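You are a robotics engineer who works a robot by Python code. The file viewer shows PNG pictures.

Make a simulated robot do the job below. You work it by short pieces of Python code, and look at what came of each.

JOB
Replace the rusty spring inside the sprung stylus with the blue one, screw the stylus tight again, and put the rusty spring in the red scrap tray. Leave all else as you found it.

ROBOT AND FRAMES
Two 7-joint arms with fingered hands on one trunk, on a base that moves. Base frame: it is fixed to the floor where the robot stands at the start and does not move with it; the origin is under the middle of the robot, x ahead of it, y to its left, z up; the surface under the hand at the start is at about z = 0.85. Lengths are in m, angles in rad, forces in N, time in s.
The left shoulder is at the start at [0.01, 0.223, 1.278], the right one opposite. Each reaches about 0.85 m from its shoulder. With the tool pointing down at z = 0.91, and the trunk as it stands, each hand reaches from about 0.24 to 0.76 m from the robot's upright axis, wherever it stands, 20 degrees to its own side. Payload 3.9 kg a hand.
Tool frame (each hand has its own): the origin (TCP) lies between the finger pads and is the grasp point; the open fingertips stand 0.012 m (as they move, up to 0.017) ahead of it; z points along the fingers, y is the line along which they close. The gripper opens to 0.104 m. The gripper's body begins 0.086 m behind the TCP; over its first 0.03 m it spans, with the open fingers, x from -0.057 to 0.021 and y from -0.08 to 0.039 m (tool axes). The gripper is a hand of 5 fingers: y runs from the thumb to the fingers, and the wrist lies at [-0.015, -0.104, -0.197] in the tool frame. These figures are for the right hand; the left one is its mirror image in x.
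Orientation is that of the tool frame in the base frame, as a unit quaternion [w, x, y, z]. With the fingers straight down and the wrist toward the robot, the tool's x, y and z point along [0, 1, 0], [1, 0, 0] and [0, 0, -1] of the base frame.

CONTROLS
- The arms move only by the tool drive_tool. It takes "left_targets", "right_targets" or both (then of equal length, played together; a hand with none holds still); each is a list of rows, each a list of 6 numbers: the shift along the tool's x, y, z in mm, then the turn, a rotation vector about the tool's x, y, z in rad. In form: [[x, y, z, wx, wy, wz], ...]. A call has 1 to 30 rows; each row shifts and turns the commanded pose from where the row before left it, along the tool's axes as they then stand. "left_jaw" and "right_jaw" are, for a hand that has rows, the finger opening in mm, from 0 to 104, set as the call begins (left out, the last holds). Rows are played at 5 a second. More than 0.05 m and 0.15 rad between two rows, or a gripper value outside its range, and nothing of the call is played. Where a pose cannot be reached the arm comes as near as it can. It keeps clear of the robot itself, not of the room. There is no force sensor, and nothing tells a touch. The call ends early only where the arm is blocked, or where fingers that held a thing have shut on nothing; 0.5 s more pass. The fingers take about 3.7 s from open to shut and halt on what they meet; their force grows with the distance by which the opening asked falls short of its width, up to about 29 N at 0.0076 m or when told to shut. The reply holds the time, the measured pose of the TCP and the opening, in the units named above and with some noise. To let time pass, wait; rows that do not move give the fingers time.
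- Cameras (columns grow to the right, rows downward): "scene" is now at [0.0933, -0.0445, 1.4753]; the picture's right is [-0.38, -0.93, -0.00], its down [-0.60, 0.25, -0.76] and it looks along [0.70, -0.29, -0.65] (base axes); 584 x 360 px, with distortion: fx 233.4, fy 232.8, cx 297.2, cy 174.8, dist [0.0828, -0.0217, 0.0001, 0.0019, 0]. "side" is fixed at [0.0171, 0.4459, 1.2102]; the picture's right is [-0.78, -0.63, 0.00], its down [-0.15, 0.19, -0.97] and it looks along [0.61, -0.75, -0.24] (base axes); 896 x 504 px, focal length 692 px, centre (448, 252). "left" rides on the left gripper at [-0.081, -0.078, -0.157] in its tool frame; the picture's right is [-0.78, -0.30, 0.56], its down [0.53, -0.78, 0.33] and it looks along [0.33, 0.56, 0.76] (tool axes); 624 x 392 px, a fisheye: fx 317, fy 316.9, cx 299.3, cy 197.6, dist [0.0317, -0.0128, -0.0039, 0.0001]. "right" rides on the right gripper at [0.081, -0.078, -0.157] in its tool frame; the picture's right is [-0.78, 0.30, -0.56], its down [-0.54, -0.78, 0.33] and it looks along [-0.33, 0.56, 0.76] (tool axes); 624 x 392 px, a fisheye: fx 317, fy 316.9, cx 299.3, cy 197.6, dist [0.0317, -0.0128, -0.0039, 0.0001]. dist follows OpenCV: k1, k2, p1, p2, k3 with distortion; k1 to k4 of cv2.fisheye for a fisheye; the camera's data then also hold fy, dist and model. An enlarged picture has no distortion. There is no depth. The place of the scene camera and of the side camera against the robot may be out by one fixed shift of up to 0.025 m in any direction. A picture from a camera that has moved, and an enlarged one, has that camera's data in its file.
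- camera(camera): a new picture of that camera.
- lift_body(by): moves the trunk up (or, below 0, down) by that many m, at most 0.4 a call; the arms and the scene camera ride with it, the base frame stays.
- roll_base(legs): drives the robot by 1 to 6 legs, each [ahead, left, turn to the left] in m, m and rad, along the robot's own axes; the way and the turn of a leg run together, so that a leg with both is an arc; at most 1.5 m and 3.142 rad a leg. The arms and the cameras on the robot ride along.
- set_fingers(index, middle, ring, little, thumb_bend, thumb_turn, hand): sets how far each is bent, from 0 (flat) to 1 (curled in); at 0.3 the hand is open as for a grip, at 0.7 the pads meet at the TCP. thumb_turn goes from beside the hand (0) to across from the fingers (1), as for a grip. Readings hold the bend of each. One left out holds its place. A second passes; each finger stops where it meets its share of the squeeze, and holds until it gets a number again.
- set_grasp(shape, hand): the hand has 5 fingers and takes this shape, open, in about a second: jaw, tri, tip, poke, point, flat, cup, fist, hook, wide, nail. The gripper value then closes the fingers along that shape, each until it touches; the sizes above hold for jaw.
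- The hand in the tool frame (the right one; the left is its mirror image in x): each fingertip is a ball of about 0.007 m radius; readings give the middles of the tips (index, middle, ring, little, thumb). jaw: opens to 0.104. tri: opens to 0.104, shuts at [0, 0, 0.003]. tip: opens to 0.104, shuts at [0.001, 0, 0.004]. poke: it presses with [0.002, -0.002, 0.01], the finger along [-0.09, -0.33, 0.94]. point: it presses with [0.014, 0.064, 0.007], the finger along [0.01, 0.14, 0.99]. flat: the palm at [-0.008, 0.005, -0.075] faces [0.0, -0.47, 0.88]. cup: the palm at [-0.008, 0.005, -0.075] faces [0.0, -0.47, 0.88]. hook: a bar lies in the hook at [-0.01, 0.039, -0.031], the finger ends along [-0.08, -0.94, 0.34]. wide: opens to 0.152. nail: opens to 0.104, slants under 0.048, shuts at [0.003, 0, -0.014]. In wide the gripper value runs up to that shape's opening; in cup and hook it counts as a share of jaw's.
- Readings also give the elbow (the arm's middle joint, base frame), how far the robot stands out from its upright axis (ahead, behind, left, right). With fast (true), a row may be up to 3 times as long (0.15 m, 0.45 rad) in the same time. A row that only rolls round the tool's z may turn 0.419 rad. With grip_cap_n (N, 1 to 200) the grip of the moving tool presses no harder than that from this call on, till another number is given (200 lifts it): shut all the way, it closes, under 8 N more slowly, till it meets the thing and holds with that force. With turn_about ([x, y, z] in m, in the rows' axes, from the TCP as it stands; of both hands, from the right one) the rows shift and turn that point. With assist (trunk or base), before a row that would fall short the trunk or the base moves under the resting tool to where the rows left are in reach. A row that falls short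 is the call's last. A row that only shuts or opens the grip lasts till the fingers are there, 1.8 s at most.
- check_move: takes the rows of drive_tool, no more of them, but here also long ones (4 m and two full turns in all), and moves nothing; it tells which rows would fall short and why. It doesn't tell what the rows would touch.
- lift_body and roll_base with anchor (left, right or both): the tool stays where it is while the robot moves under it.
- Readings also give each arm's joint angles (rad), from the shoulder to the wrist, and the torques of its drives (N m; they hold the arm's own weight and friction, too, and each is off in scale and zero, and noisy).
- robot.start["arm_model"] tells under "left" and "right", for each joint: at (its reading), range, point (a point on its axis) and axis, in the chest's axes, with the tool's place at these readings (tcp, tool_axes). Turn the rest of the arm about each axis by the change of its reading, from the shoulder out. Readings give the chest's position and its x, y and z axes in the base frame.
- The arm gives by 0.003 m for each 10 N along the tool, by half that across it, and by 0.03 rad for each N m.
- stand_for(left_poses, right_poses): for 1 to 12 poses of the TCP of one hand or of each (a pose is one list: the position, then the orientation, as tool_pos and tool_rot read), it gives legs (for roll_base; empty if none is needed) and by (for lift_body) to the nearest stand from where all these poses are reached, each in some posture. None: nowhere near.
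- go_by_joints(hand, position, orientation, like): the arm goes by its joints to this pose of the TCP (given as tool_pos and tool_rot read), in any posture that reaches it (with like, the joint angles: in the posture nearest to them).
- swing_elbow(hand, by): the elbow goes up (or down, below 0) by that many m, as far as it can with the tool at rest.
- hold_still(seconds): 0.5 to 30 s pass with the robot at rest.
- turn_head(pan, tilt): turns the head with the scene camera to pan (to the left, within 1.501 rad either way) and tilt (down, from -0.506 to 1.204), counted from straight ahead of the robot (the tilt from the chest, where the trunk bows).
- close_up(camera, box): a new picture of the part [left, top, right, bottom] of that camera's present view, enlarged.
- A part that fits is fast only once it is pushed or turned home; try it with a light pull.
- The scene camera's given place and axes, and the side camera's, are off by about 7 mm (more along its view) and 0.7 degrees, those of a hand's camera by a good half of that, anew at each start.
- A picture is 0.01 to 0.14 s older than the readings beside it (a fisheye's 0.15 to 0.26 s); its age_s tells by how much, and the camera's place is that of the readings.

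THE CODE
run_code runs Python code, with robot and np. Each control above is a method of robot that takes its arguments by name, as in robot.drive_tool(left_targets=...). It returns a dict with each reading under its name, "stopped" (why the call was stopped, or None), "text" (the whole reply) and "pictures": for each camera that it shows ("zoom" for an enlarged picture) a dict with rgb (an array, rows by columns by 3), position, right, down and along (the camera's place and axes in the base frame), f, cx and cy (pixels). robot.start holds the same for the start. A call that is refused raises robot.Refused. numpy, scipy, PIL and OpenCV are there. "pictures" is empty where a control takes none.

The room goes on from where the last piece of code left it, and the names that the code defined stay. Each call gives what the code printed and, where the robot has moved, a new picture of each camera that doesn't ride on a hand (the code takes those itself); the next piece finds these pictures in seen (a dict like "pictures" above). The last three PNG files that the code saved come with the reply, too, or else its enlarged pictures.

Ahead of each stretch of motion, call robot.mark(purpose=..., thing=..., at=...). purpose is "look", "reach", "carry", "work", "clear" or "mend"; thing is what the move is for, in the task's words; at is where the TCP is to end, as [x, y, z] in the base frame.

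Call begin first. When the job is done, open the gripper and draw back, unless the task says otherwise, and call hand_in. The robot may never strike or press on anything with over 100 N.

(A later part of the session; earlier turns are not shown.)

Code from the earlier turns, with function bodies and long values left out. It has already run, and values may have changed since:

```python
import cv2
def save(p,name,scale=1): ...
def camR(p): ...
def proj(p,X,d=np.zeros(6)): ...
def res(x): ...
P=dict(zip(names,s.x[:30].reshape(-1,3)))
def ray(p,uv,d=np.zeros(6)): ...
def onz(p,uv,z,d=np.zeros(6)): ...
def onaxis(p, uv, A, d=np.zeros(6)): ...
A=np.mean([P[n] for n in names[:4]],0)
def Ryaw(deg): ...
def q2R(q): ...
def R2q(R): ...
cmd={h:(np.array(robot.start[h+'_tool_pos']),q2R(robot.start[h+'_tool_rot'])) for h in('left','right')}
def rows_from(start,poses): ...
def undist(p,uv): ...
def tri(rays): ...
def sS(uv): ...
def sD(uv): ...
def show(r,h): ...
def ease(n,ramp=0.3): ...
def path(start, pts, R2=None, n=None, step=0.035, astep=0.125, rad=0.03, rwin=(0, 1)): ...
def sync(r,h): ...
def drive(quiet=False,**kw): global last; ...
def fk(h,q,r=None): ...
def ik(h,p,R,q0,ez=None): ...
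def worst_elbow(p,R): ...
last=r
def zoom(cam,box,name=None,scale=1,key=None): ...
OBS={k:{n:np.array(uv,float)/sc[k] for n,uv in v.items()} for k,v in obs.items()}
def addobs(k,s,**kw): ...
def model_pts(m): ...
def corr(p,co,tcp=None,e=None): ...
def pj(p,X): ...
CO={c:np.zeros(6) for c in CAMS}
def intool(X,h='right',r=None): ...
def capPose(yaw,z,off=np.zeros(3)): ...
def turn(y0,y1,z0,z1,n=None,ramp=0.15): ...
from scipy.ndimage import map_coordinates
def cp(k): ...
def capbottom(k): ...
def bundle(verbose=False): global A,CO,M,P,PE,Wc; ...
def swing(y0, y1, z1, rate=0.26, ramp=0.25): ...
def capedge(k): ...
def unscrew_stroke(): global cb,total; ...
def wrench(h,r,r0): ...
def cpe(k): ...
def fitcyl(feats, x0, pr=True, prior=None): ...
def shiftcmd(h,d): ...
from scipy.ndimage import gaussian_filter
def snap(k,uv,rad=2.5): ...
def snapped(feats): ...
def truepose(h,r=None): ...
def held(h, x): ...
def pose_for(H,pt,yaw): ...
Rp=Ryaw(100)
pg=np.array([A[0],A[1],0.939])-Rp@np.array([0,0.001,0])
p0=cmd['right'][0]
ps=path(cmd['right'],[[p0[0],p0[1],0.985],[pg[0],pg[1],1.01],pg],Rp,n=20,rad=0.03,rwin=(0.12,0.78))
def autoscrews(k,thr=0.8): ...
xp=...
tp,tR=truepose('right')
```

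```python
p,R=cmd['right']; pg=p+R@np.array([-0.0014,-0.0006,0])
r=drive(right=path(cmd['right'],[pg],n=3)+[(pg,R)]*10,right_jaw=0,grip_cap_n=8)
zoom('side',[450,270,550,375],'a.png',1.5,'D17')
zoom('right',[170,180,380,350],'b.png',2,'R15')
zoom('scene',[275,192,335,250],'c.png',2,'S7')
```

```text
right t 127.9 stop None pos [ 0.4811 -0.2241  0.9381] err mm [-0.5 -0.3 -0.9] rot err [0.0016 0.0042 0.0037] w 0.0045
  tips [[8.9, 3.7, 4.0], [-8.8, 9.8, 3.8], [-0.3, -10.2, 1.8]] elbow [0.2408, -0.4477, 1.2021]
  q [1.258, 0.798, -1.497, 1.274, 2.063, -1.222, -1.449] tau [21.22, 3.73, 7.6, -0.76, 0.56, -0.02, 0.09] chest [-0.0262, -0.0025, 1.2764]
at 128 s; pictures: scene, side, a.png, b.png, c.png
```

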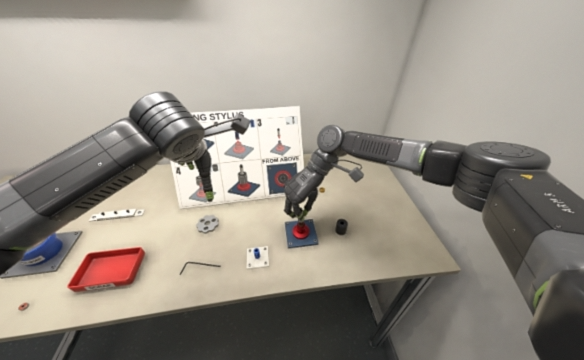

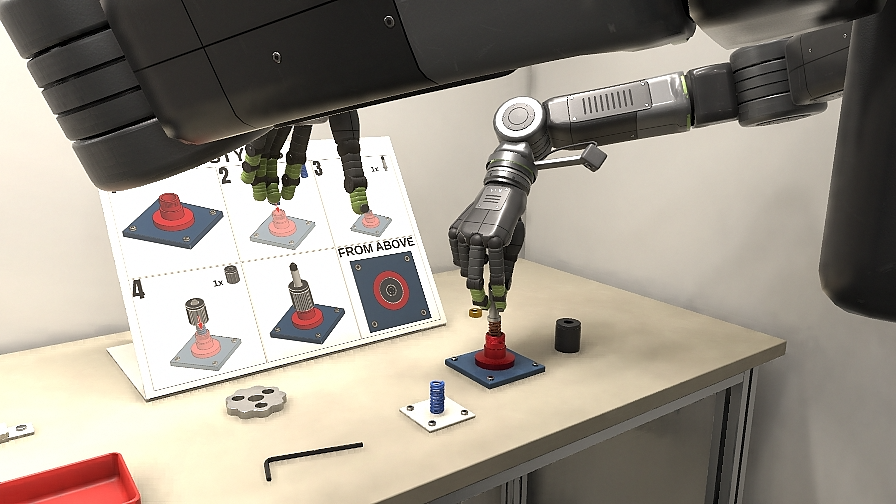

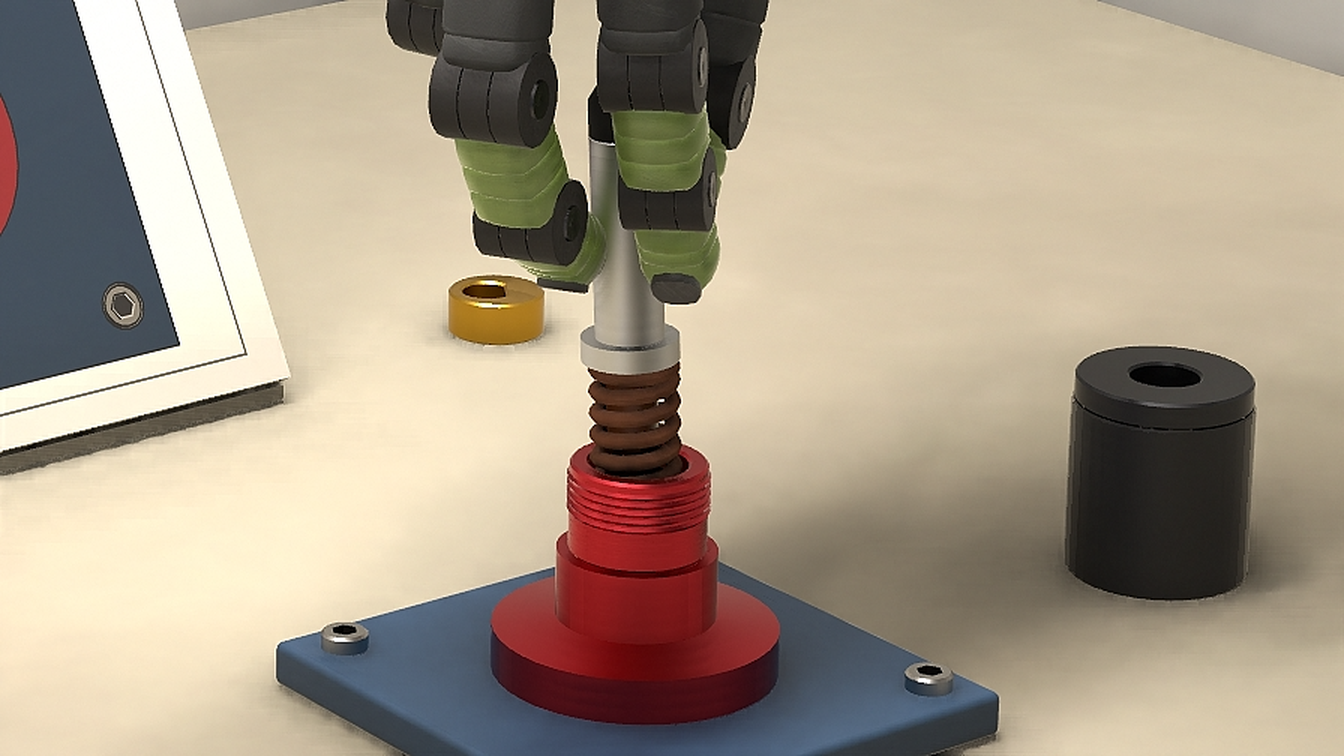

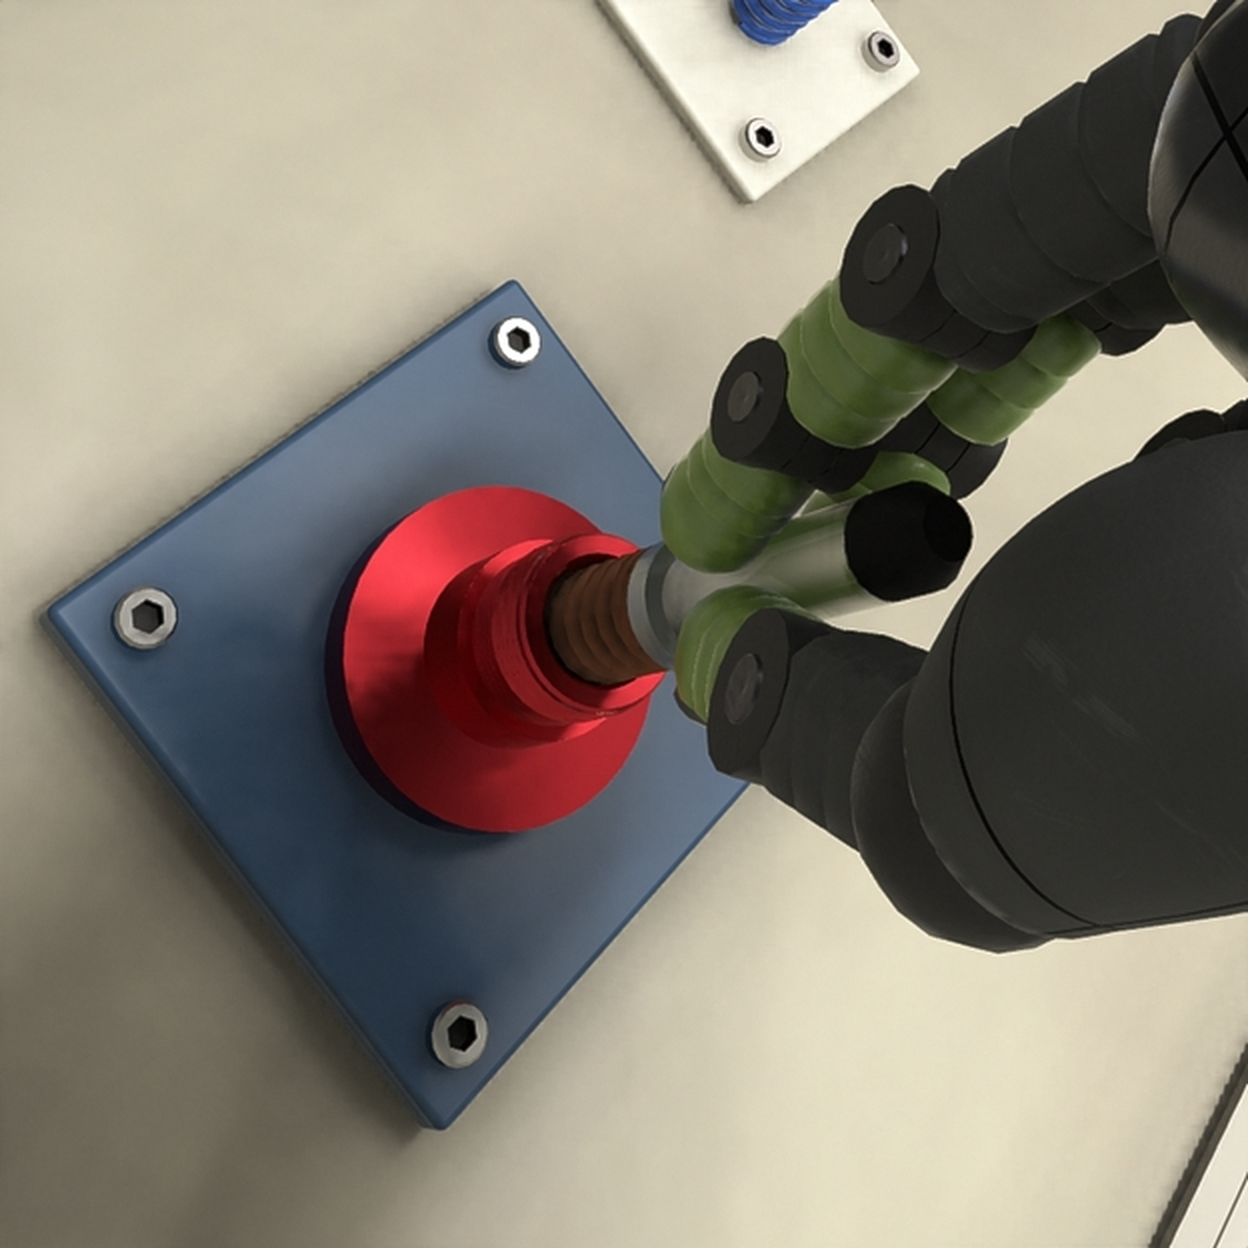

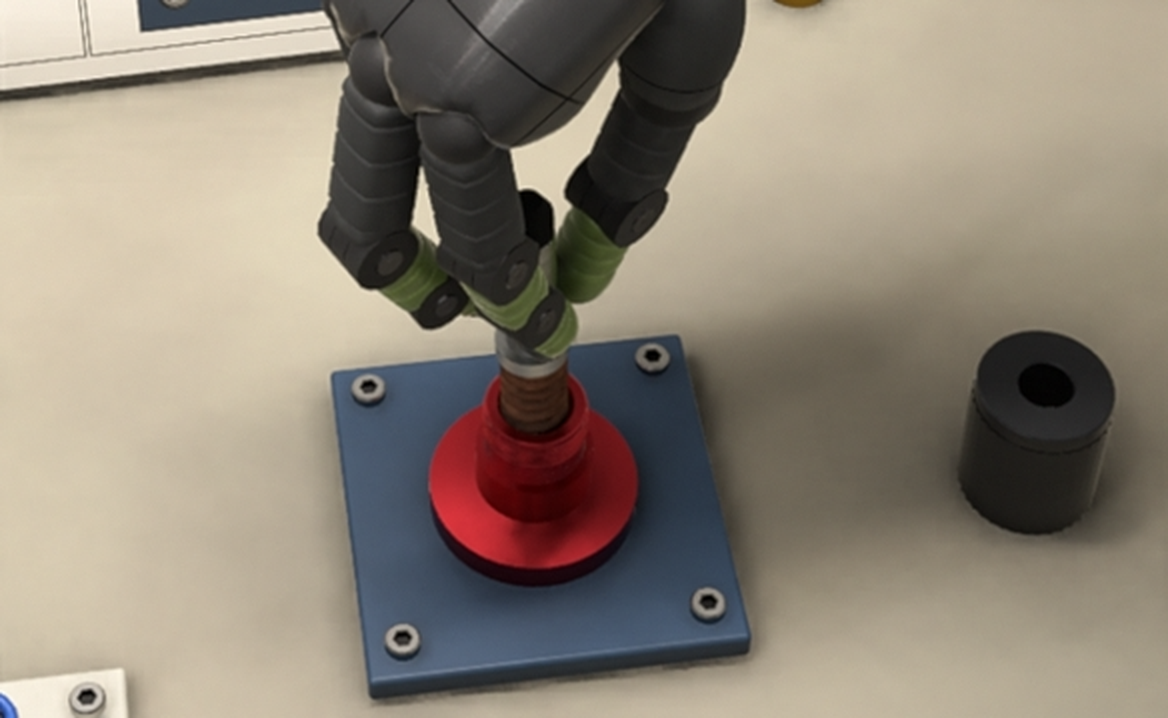

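```python
autoscrews('R15'); bundle()
xp=fitcyl(snapped([('D17',1.5,'s',0,.006,[(590,155),(591,195),(594,300),(595,320),(664,315),(664,325)]),('D17',1.5,'c',0,.006,[(603,142)]),('D17',1.5,'s',0,.0084,[(581,347),(680,347)]),('R15',2,'s',0,.006,[(820,510),(845,501),(840,616),(870,606)]),('R15',2,'c',0,.006,[(845,540),(860,583)]),('R15',2,'c',-.04,.0084,[(627,600),(632,570),(640,645)])]),[.48,-.2227,.9535,0,0])
tp,tR=truepose('right'); print('plunger in tool',tR.T@(xp[:3]+np.array([xp[3],xp[4],1])*(0.935-xp[2])-tp)*1000, tp-cmd['right'][0])
xg=xp.copy(); xg[:3]=xp[:3]+np.array([xp[3],xp[4],1])*(0.935-xp[2]); print(xg)
```

```text
R15 {'B1': [259.8, 170.0], 'B2': [74.3, 308.3], 'B3': [231.0, 516.8], 'W3': [382.5, 68.5], 'W4': [442.9, 24.2]}
{('right', 118.7): [-0.0, -0.2, -0.2, -0.2, 0.1, -0.1], ('right', 123.2): [-0.8, -0.8, -0.5, -0.5, 0.4, 2.1], ('scene', 123.2): [0.0, -0.0, -0.1, -0.1, 0.3, 0.3], ('right', 127.9): [1.0, 0.7, 1.2, 0.5, -1.0, 2.3]}
cost 115.5 M [ 0.4799 -0.2224  0.8605 -0.2568  0.0361  0.4548 -0.0811  0.8564 -0.2573  0.0211  0.9636  0.455  -0.0811  0.8869] sd [0.0002 0.0002 0.0005]
fit [ 0.4838 -0.221   0.9538] tilt deg [3.  1.4] res [-0.   0.5  0.   0.1 -0.   0.2 -0.2  0.2  0.   0.   0.  -0.  -0.1 -0.   0.1  0.1  0.   0.2]
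plunger in tool [-1.0895  1.8184  4.2783] [0.0005 0.0004 0.0003]
[ 0.4828 -0.2214  0.935   0.0521  0.0248]
at 128 s; pictures: none, as the robot has not moved
```

```python
park=np.array([0.475,-0.425,0.985]); Rpark=Ryaw(130)
robot.mark(purpose='carry',thing='plunger of the sprung stylus',at=[float(v) for v in park])
p,R=cmd['right']; p1=p+[-0.0017,-0.0006,0.0005]
ps=path(cmd['right'],[p1],n=2)+path((p1,R),[p1+[0.0005,0.0002,0.026]],n=6)
r=drive(right=ps)
zoom('side',[450,260,550,365],'a.png',1.5,'D18')
zoom('right',[170,180,380,350],'b.png',2,'R16')
zoom('scene',[275,188,335,250],'c.png',2,'S8')
```

```text
right t 130.0 stop None pos [ 0.4797 -0.224   0.967 ] err mm [-0.7  0.2  1.5] rot err [0.0038 0.0023 0.0037] w 0.0047
  tips [[8.9, 5.0, 3.3], [-9.1, 9.9, 3.3], [0.3, -9.8, 3.7]] elbow [0.2398, -0.4473, 1.2171]
  q [1.312, 0.822, -1.506, 1.316, 2.079, -1.244, -1.41] tau [20.75, 2.79, 8.61, -1.3, 0.73, 0.04, 0.08] chest [-0.0268, -0.0027, 1.2765]
at 130 s; pictures: scene, side, a.png, b.png, c.png
```

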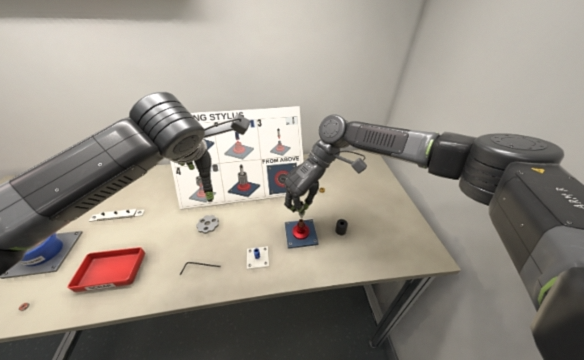

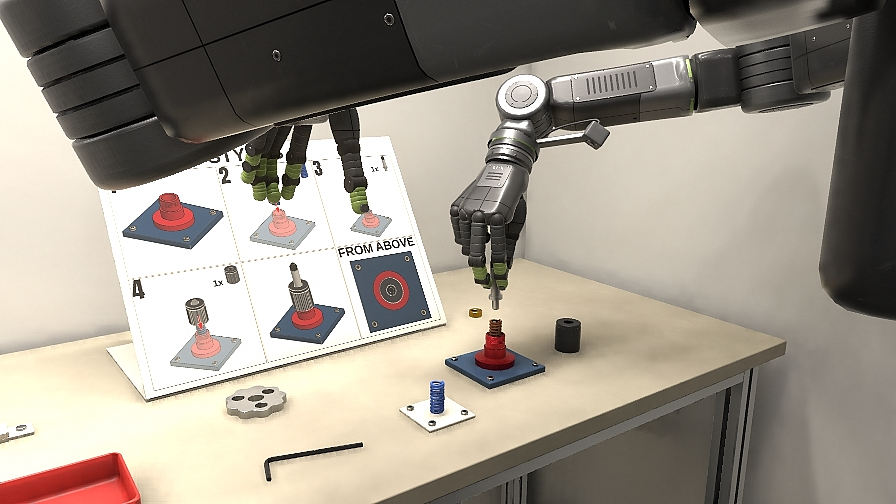

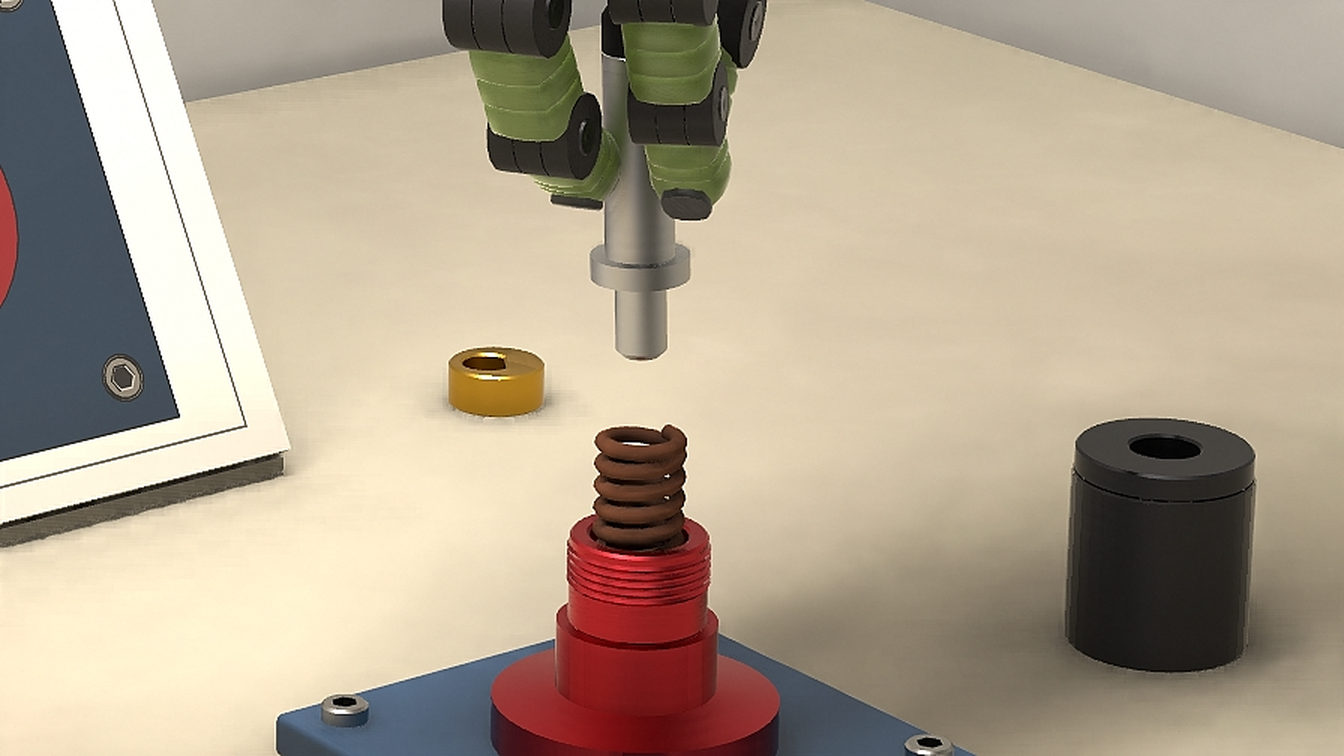

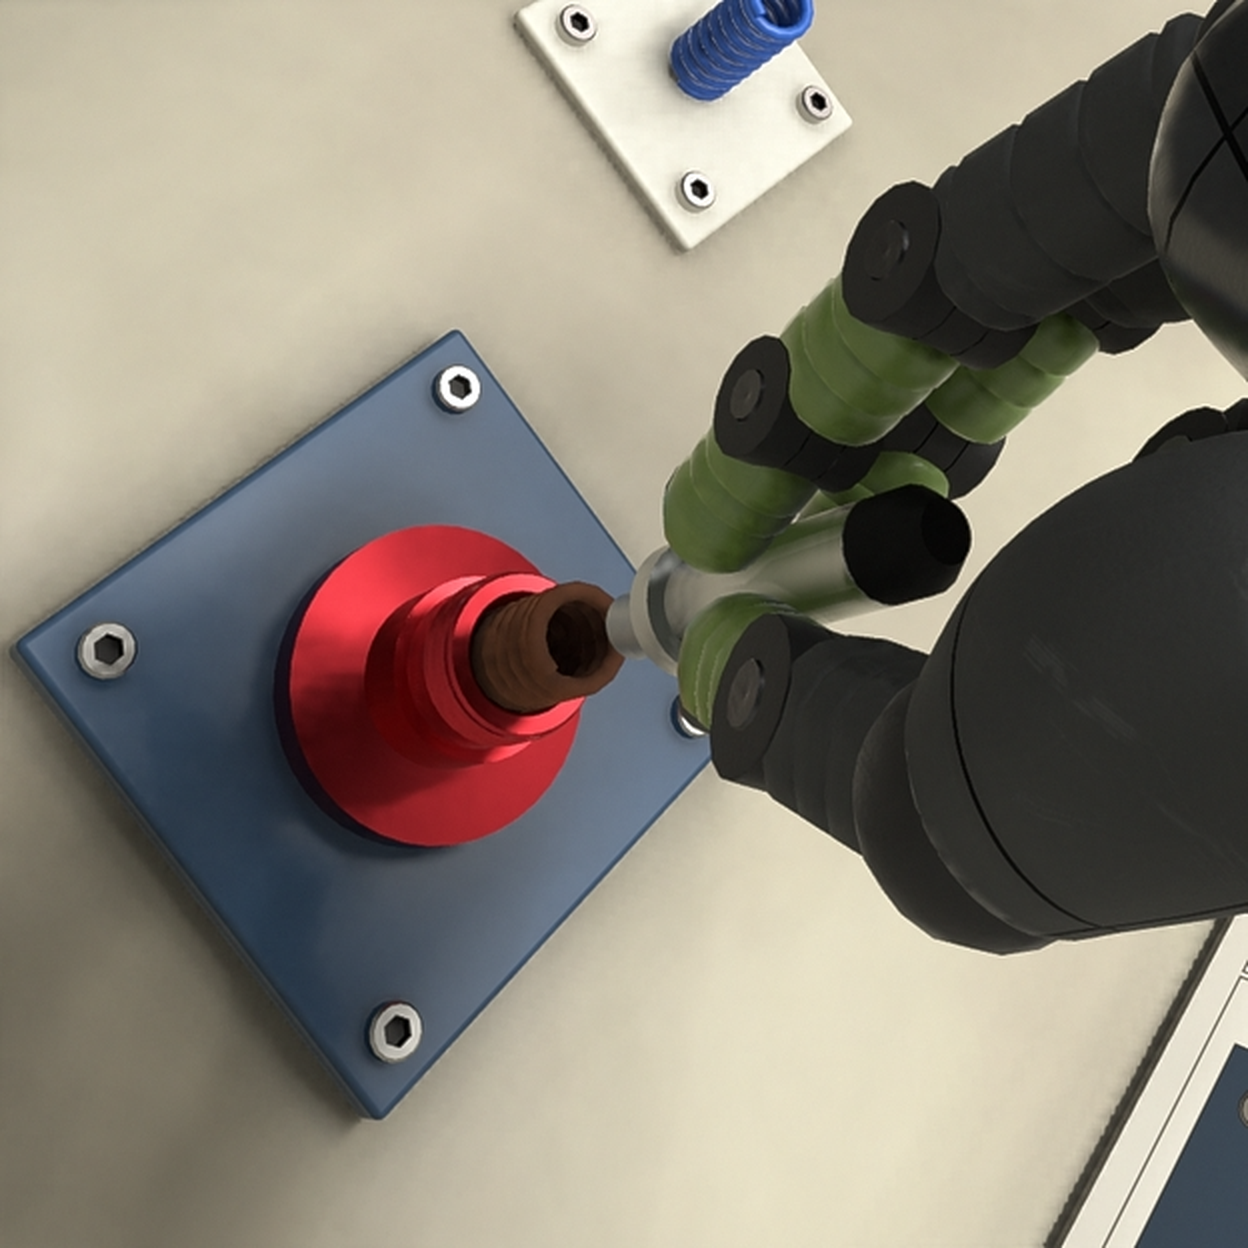

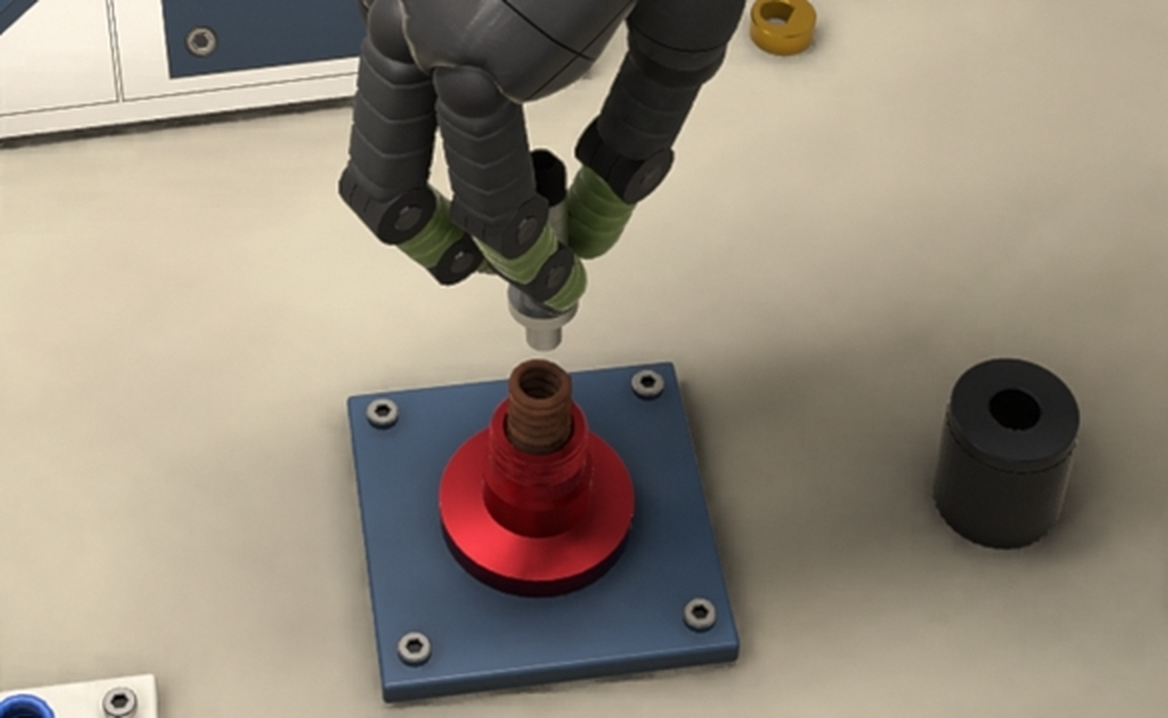

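```python
autoscrews('R16'); bundle()
plunger_out=cmd['right']; plunger_true=truepose('right')
for yaw in(-30,-45,-60):
    Rl=Ryaw(yaw); lg=np.array([A[0],A[1],0.9095])-Rl@np.array([0.0003,0.0008,0])
    pl=path(cmd['left'],[lg+[0,0,0.06],lg],Rl,n=15,rwin=(0,0.8)); pr=path(cmd['right'],[park],Rpark,n=10); pr+=[pr[-1]]*5
    print(yaw,robot.check_move(left_targets=rows_from(cmd['left'],pl),right_targets=rows_from(cmd['right'],pr))['text'])
    qq=ik('left',lg,Rl,np.array(last['left_joint angles']),1.19); print(qq,fk('left',qq)[2][3])
print([round(worst_elbow(*p),3) for p in pr])
for uv in [(205,523),(385,218),(850,173),(740,473)]: print(onz(cpe('S2'),np.array(uv)/2,0.877))
X=onz(cpe('S2'),np.array((889,235))/2,0.8497); print(X,onaxis(cpe('S2'),np.array((853,180))/2,X))
print(last['left_tool_pos'],last['left_tool_rot'],cmd['left'])
```

```text
R16 {'B1': [230.3, 193.5], 'B2': [54.7, 324.7], 'B3': [198.9, 515.5], 'W3': [349.9, 94.7], 'W4': [409.2, 50.9]}
{('right', 123.2): [-0.7, -1.0, -0.5, -0.7, 0.4, 1.9], ('scene', 123.2): [0.0, -0.0, -0.1, -0.1, 0.3, 0.3], ('right', 127.9): [1.0, 0.5, 1.1, 0.4, -1.1, 2.0], ('right', 130.0): [-0.3, 1.6, 0.5, 1.0, 0.1, 2.4]}
cost 122.0 M [ 0.4798 -0.2226  0.8605 -0.257   0.036   0.4549 -0.0813  0.8564 -0.2575  0.021   0.9636  0.4551 -0.0814  0.8869] sd [0.0002 0.0002 0.0004]
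-30 every row is in reach
left fingertips at the last pose, as now bent (base frame): [[0.525, -0.256, 0.907], [0.535, -0.242, 0.906], [0.544, -0.228, 0.91], [0.549, -0.213, 0.929], [0.427, -0.193, 0.908]]
right fingertips at the last pose, as now bent (base frame): [[0.465, -0.428, 0.983], [0.475, -0.412, 0.983], [0.496, -0.412, 1.051], [0.507, -0.406, 1.055], [0.481, -0.433, 0.983]]
[ 1.3037 -0.2538 -1.8032  1.0398  0.8361 -0.9182  1.0924] [0.3114 0.1217 1.1897]
-45 every row is in reach
left fingertips at the last pose, as now bent (base frame): [[0.515, -0.267, 0.907], [0.528, -0.256, 0.906], [0.54, -0.244, 0.91], [0.549, -0.232, 0.929], [0.437, -0.18, 0.908]]
right fingertips at the last pose, as now bent (base frame): [[0.465, -0.428, 0.983], [0.475, -0.412, 0.983], [0.496, -0.412, 1.051], [0.507, -0.406, 1.055], [0.481, -0.433, 0.983]]
[ 1.3066 -0.208  -1.7891  1.0324  0.993  -0.7671  0.7344] [0.3159 0.136  1.1897]
-60 every row is in reach
left fingertips at the last pose, as now bent (base frame): [[0.502, -0.274, 0.907], [0.517, -0.267, 0.906], [0.532, -0.259, 0.91], [0.544, -0.249, 0.929], [0.449, -0.17, 0.908]]
right fingertips at the last pose, as now bent (base frame): [[0.465, -0.428, 0.983], [0.475, -0.412, 0.983], [0.496, -0.412, 1.051], [0.507, -0.406, 1.055], [0.481, -0.433, 0.983]]
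[ 1.3062 -0.1946 -1.7739  0.9641  1.2843 -0.668   0.2448] [0.317  0.1402 1.1896]
[np.float64(-0.371), np.float64(-0.373), np.float64(-0.376), np.float64(-0.377), np.float64(-0.376), np.float64(-0.372), np.float64(-0.366), np.float64(-0.358), np.float64(-0.351), np.float64(-0.349), np.float64(-0.349), np.float64(-0.349), np.float64(-0.349), np.float64(-0.349), np.float64(-0.349)]
[0.546  0.3425 0.877 ]
[0.6284 0.3181 0.877 ]
[0.5944 0.1991 0.877 ]
[0.5088 0.2196 0.877 ]
[0.5908 0.1991 0.8497] [0.0012 0.8774]
[0.5523, -0.0114, 1.0838] [-0.002, 0.707, 0.707, -0.001] (array([ 0.5522, -0.0104,  1.0846]), array([[ 0.    ,  1.    , -0.0014],
       [ 1.    ,  0.    ,  0.0014],
       [ 0.0014, -0.0014, -1.    ]]))
at 130 s; pictures: scene, side
```

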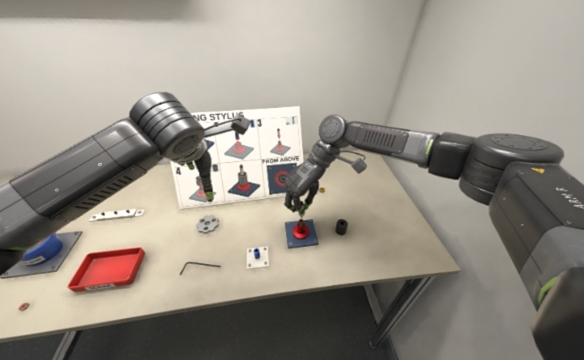

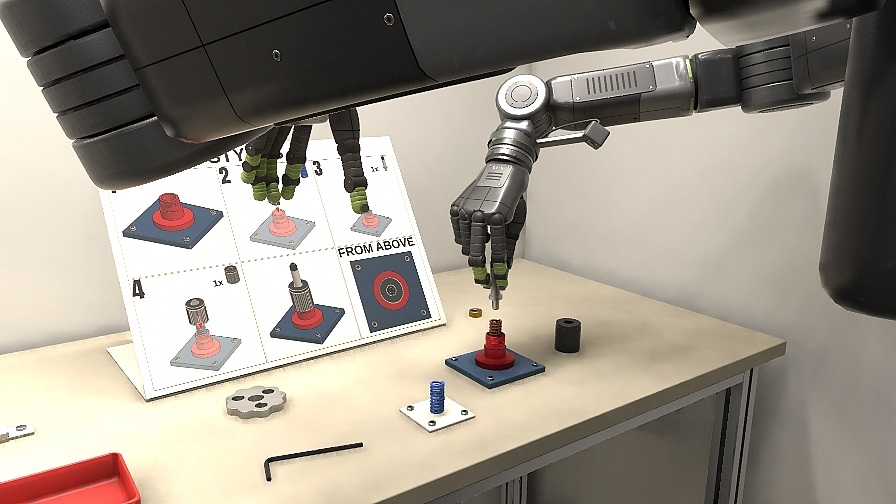

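```python
Rl=Ryaw(-30); lg=np.array([A[0],A[1],0.911])-Rl@np.array([0.0003,0.0008,0])
robot.mark(purpose='reach',thing='rusty spring',at=[float(v) for v in lg])
last=robot.set_grasp(shape='tri',hand='left')
pl=path(cmd['left'],[lg+[0,0,0.06],lg],Rl,n=16,rwin=(0,0.8)); pr=path(cmd['right'],[park],Rpark,n=10); pr+=[pr[-1]]*6
r=drive(left=pl,right=pr,left_jaw=38)
zoom('side',[450,280,550,385],'a.png',1.5,'D19')
zoom('left',[240,180,450,350],'b.png',2,'L3')
p=robot.camera(camera='right')['pictures']['right']; save(p,'c.png',2)
```

```text
left t 135.1 stop None pos [ 0.479  -0.2212  0.9118] err mm [-0.   1.2  0.8] rot err [ 0.0037 -0.0025  0.    ] w 0.0373
  tips [[-8.9, 25.7, 3.8], [9.2, 25.0, 4.6], [-0.5, -26.8, 3.2]] elbow [0.3015, 0.1331, 1.1521]
  q [1.162, -0.222, -1.573, 1.072, 0.649, -1.037, 0.963] tau [13.34, -4.79, 5.64, 1.88, -0.43, 0.51, 0.09] chest [-0.0272, -0.0033, 1.2771]
right t 135.1 stop None pos [ 0.4742 -0.4259  0.9853] err mm [-0.8 -0.9  0.3] rot err [ 0.0005  0.0044 -0.0066] w 0.0033
  tips [[8.4, 5.3, 4.6], [-8.4, 10.9, 2.6], [0.3, -9.8, 3.7]] elbow [0.257, -0.435, 1.2316]
  q [1.388, 0.761, -1.527, 0.635, 2.0, -1.887, -2.354] tau [22.48, 2.52, 5.03, -1.47, 0.41, -0.95, 0.13] chest [-0.0272, -0.0033, 1.2771]
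at 135 s; pictures: scene, side, a.png, b.png, c.png
```

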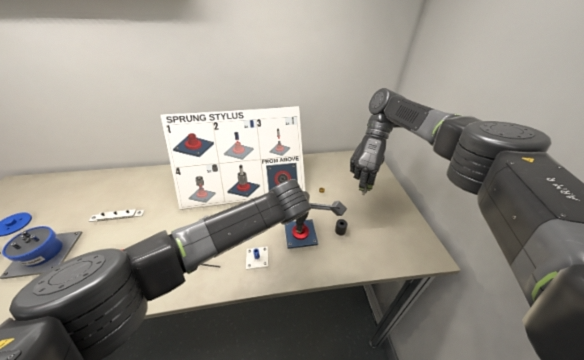

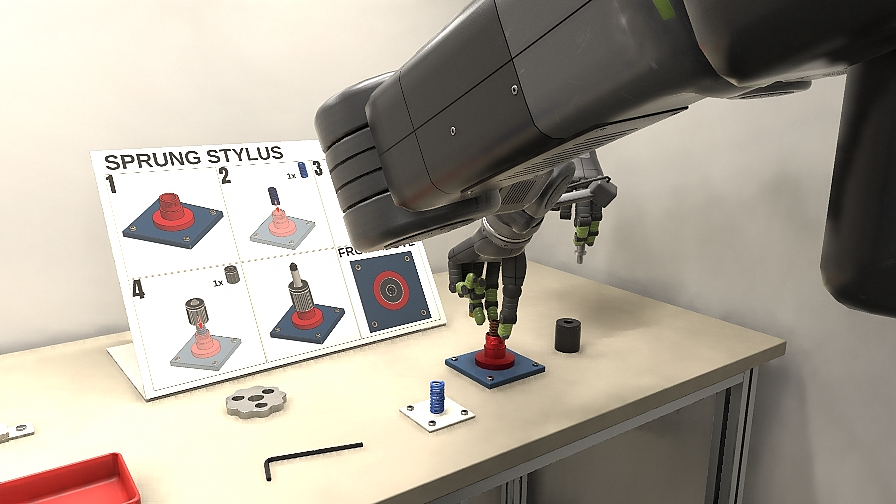

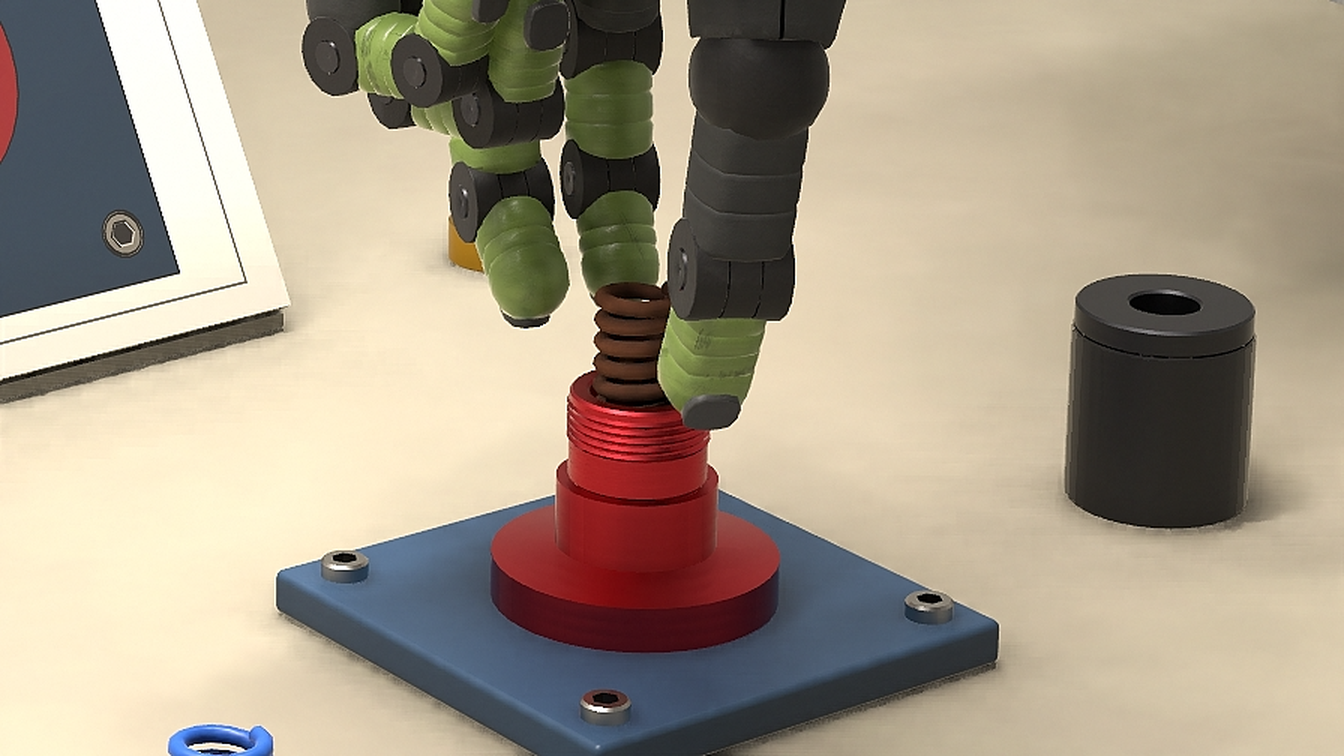

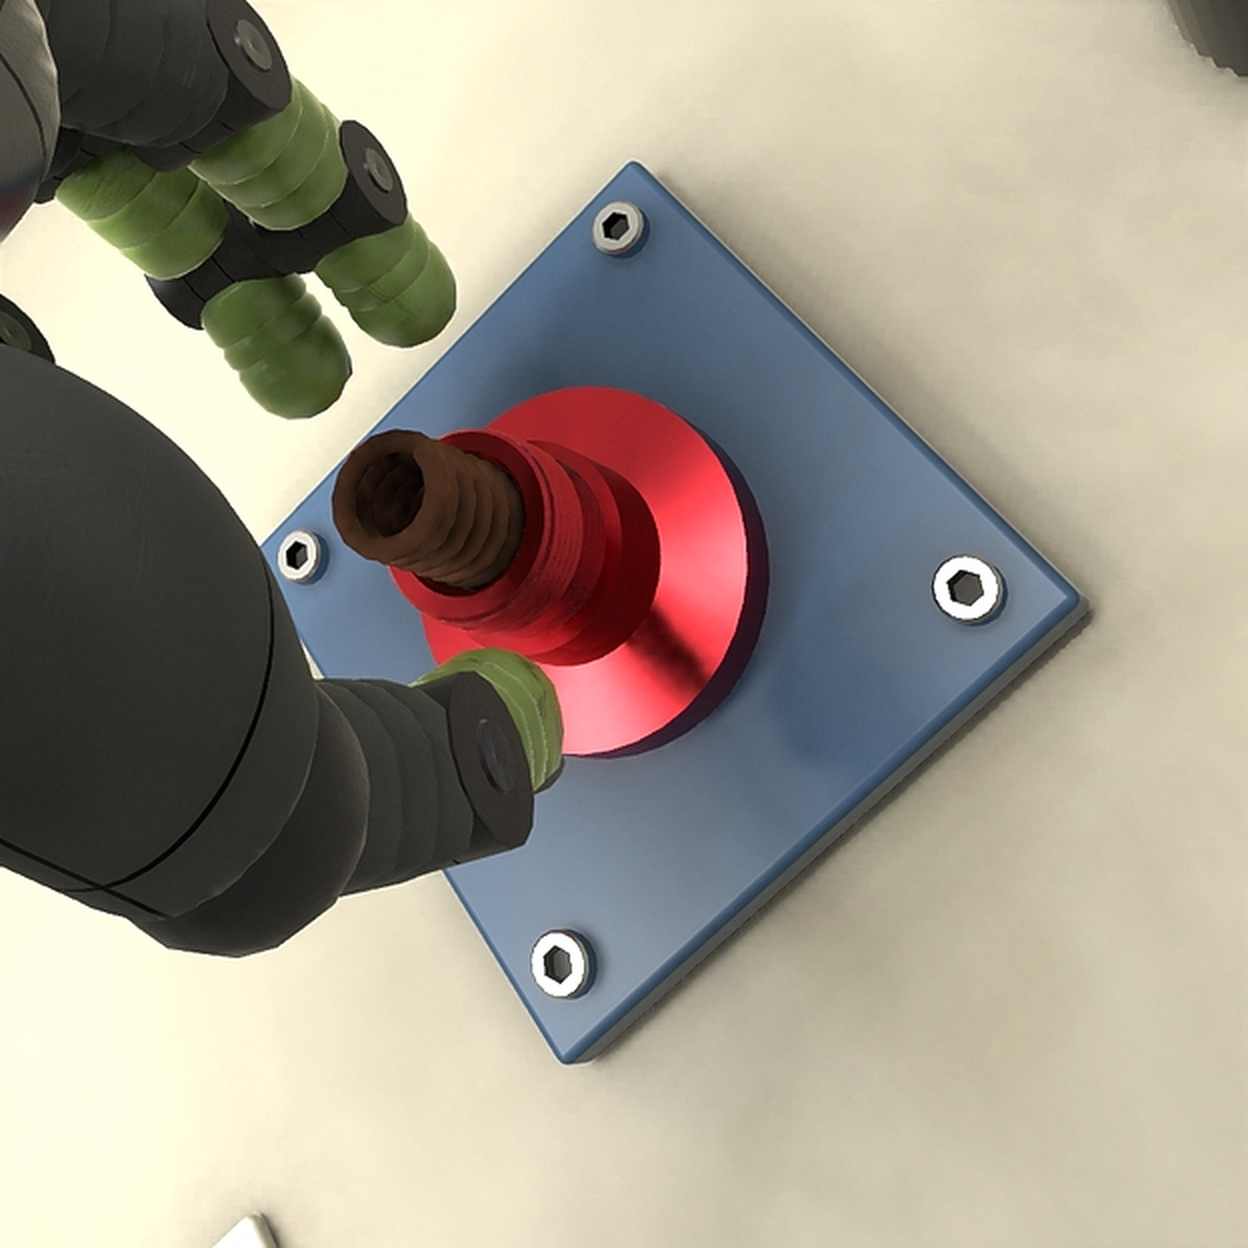

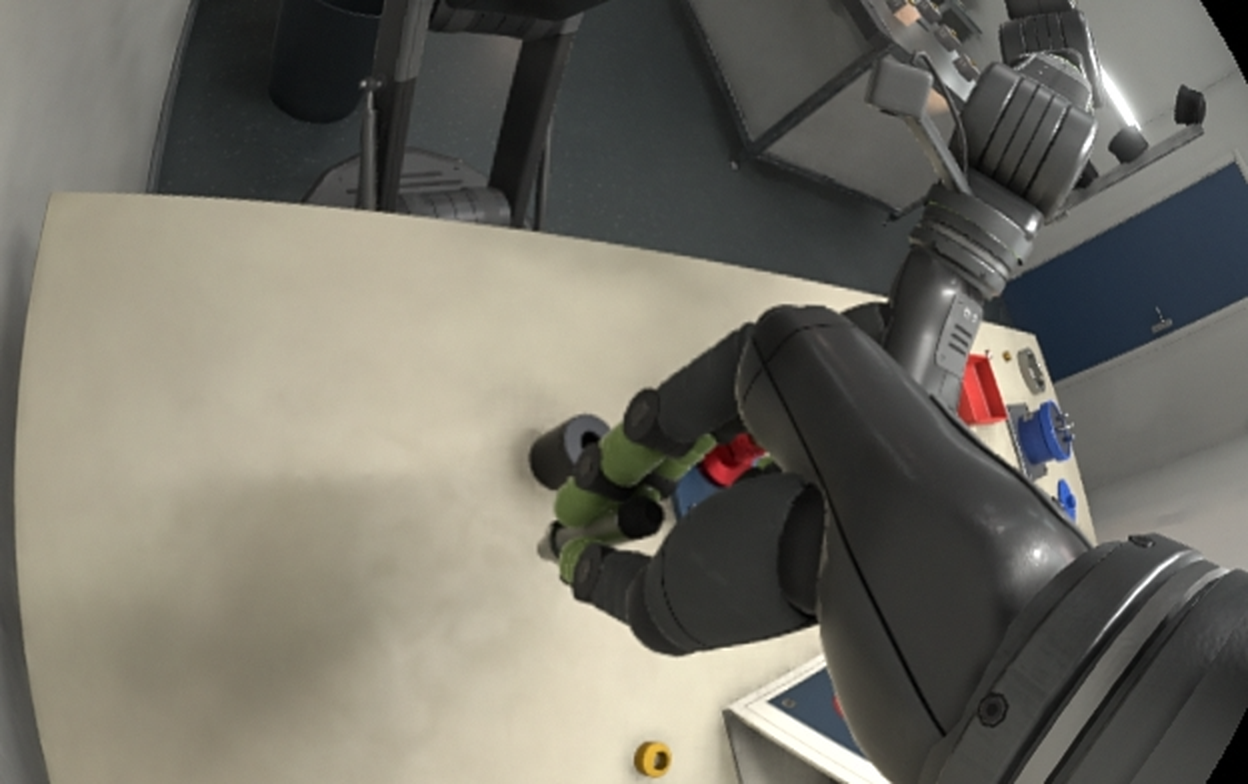

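```python
addobs('L3',2,B3=(615.5,227),B2=(966,587),B1=(558,964),B4=(297.5,555),left0=(405,296),left1=(297,364))
autoscrews('L3'); autoscrews('D19'); addobs('D19',1.5,left1=(528,281),left0=(620,270),left4=(706,376)); bundle(); print(CO)
xs=fitcyl([('D18',1.5,'s',0,.0079,[(595,441),(594,485),(593,529),(687,441),(686,478),(685,525)]),('D18',1.5,'c',0,.0066,[(635,428)]),('L3',2,'c',-.0012,.0079,[(332,500),(395,430),(352,452),(346,543),(385,563)]),('L3',2,'s',0,.0079,[(460,452),(450,586)])],[.48,-.2227,.914,0,0])
tp,tR=truepose('left'); print('spring in tool',tR.T@(xs[:3]+np.array([xs[3],xs[4],1])*(0.907-xs[2])-tp)*1000, tp-cmd['left'][0])
```

```text
L3 {'B1': [278.4, 482.3], 'B2': [482.6, 293.7], 'B3': [307.6, 113.0], 'B4': [148.3, 277.5]}
D19 {'B1': [403.8, 465.5], 'B2': [619.7, 399.0], 'B4': [229.8, 371.9]}
{('scene', 123.2): [0.0, -0.0, -0.1, -0.1, 0.3, 0.3], ('right', 127.9): [1.0, 0.4, 1.1, 0.3, -1.0, 2.1], ('right', 130.0): [-0.3, 1.6, 0.5, 0.9, 0.2, 2.5], ('left', 135.1): [-0.1, -0.6, -0.5, -0.3, -0.1, 0.3]}
cost 132.3 M [ 0.4798 -0.2226  0.8608 -0.2559  0.0359  0.4547 -0.0818  0.8568 -0.2562  0.021   0.9635  0.4549 -0.0818  0.8872] sd [0.0002 0.0002 0.0004]
{'scene': array([ 0.0027,  0.0106,  0.0196, -0.0074,  0.0079, -0.0006]), 'side': array([ 0.0053,  0.0092,  0.0075,  0.0025, -0.0011, -0.0085]), 'left': array([-0.0047,  0.0014, -0.0003,  0.    , -0.0029, -0.002 ]), 'right': array([-0.0007, -0.0047, -0.0022,  0.0097, -0.0045,  0.0005])}
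fit [ 0.4799 -0.2226  0.9132] tilt deg [ 0.7 -0.2] res [-0.2 -0.1 -0.1  0.  -0.  -0.  -0.7  0.4 -0.1  0.3  0.1 -0.1 -0.1 -0.1]
spring in tool [-0.1685  1.1554  4.3347] [-0.0001  0.0006  0.0003]
at 135 s; pictures: none, as the robot has not moved
```

```python
r=drive(left=[cmd['left']]*2,left_jaw=0,grip_cap_n=8)
zoom('side',[450,280,550,385],'a.png',1.5,'D20')
zoom('left',[240,180,450,350],'b.png',2,'L4')
```

```text
left t 137.2 stop None pos [ 0.4786 -0.2217  0.9117] err mm [-0.4  0.7  0.7] rot err [ 0.0055 -0.0015  0.    ] w 0.009
  tips [[-9.2, 12.2, 4.4], [9.1, 9.8, 3.5], [-0.9, -11.1, 1.5]] elbow [0.3007, 0.1299, 1.1528]
  q [1.161, -0.222, -1.573, 1.07, 0.651, -1.037, 0.963] tau [13.82, -4.07, 5.33, 2.45, -0.56, 0.59, 0.08] chest [-0.0272, -0.0035, 1.2771]
at 137 s; pictures: scene, side, a.png, b.png
```

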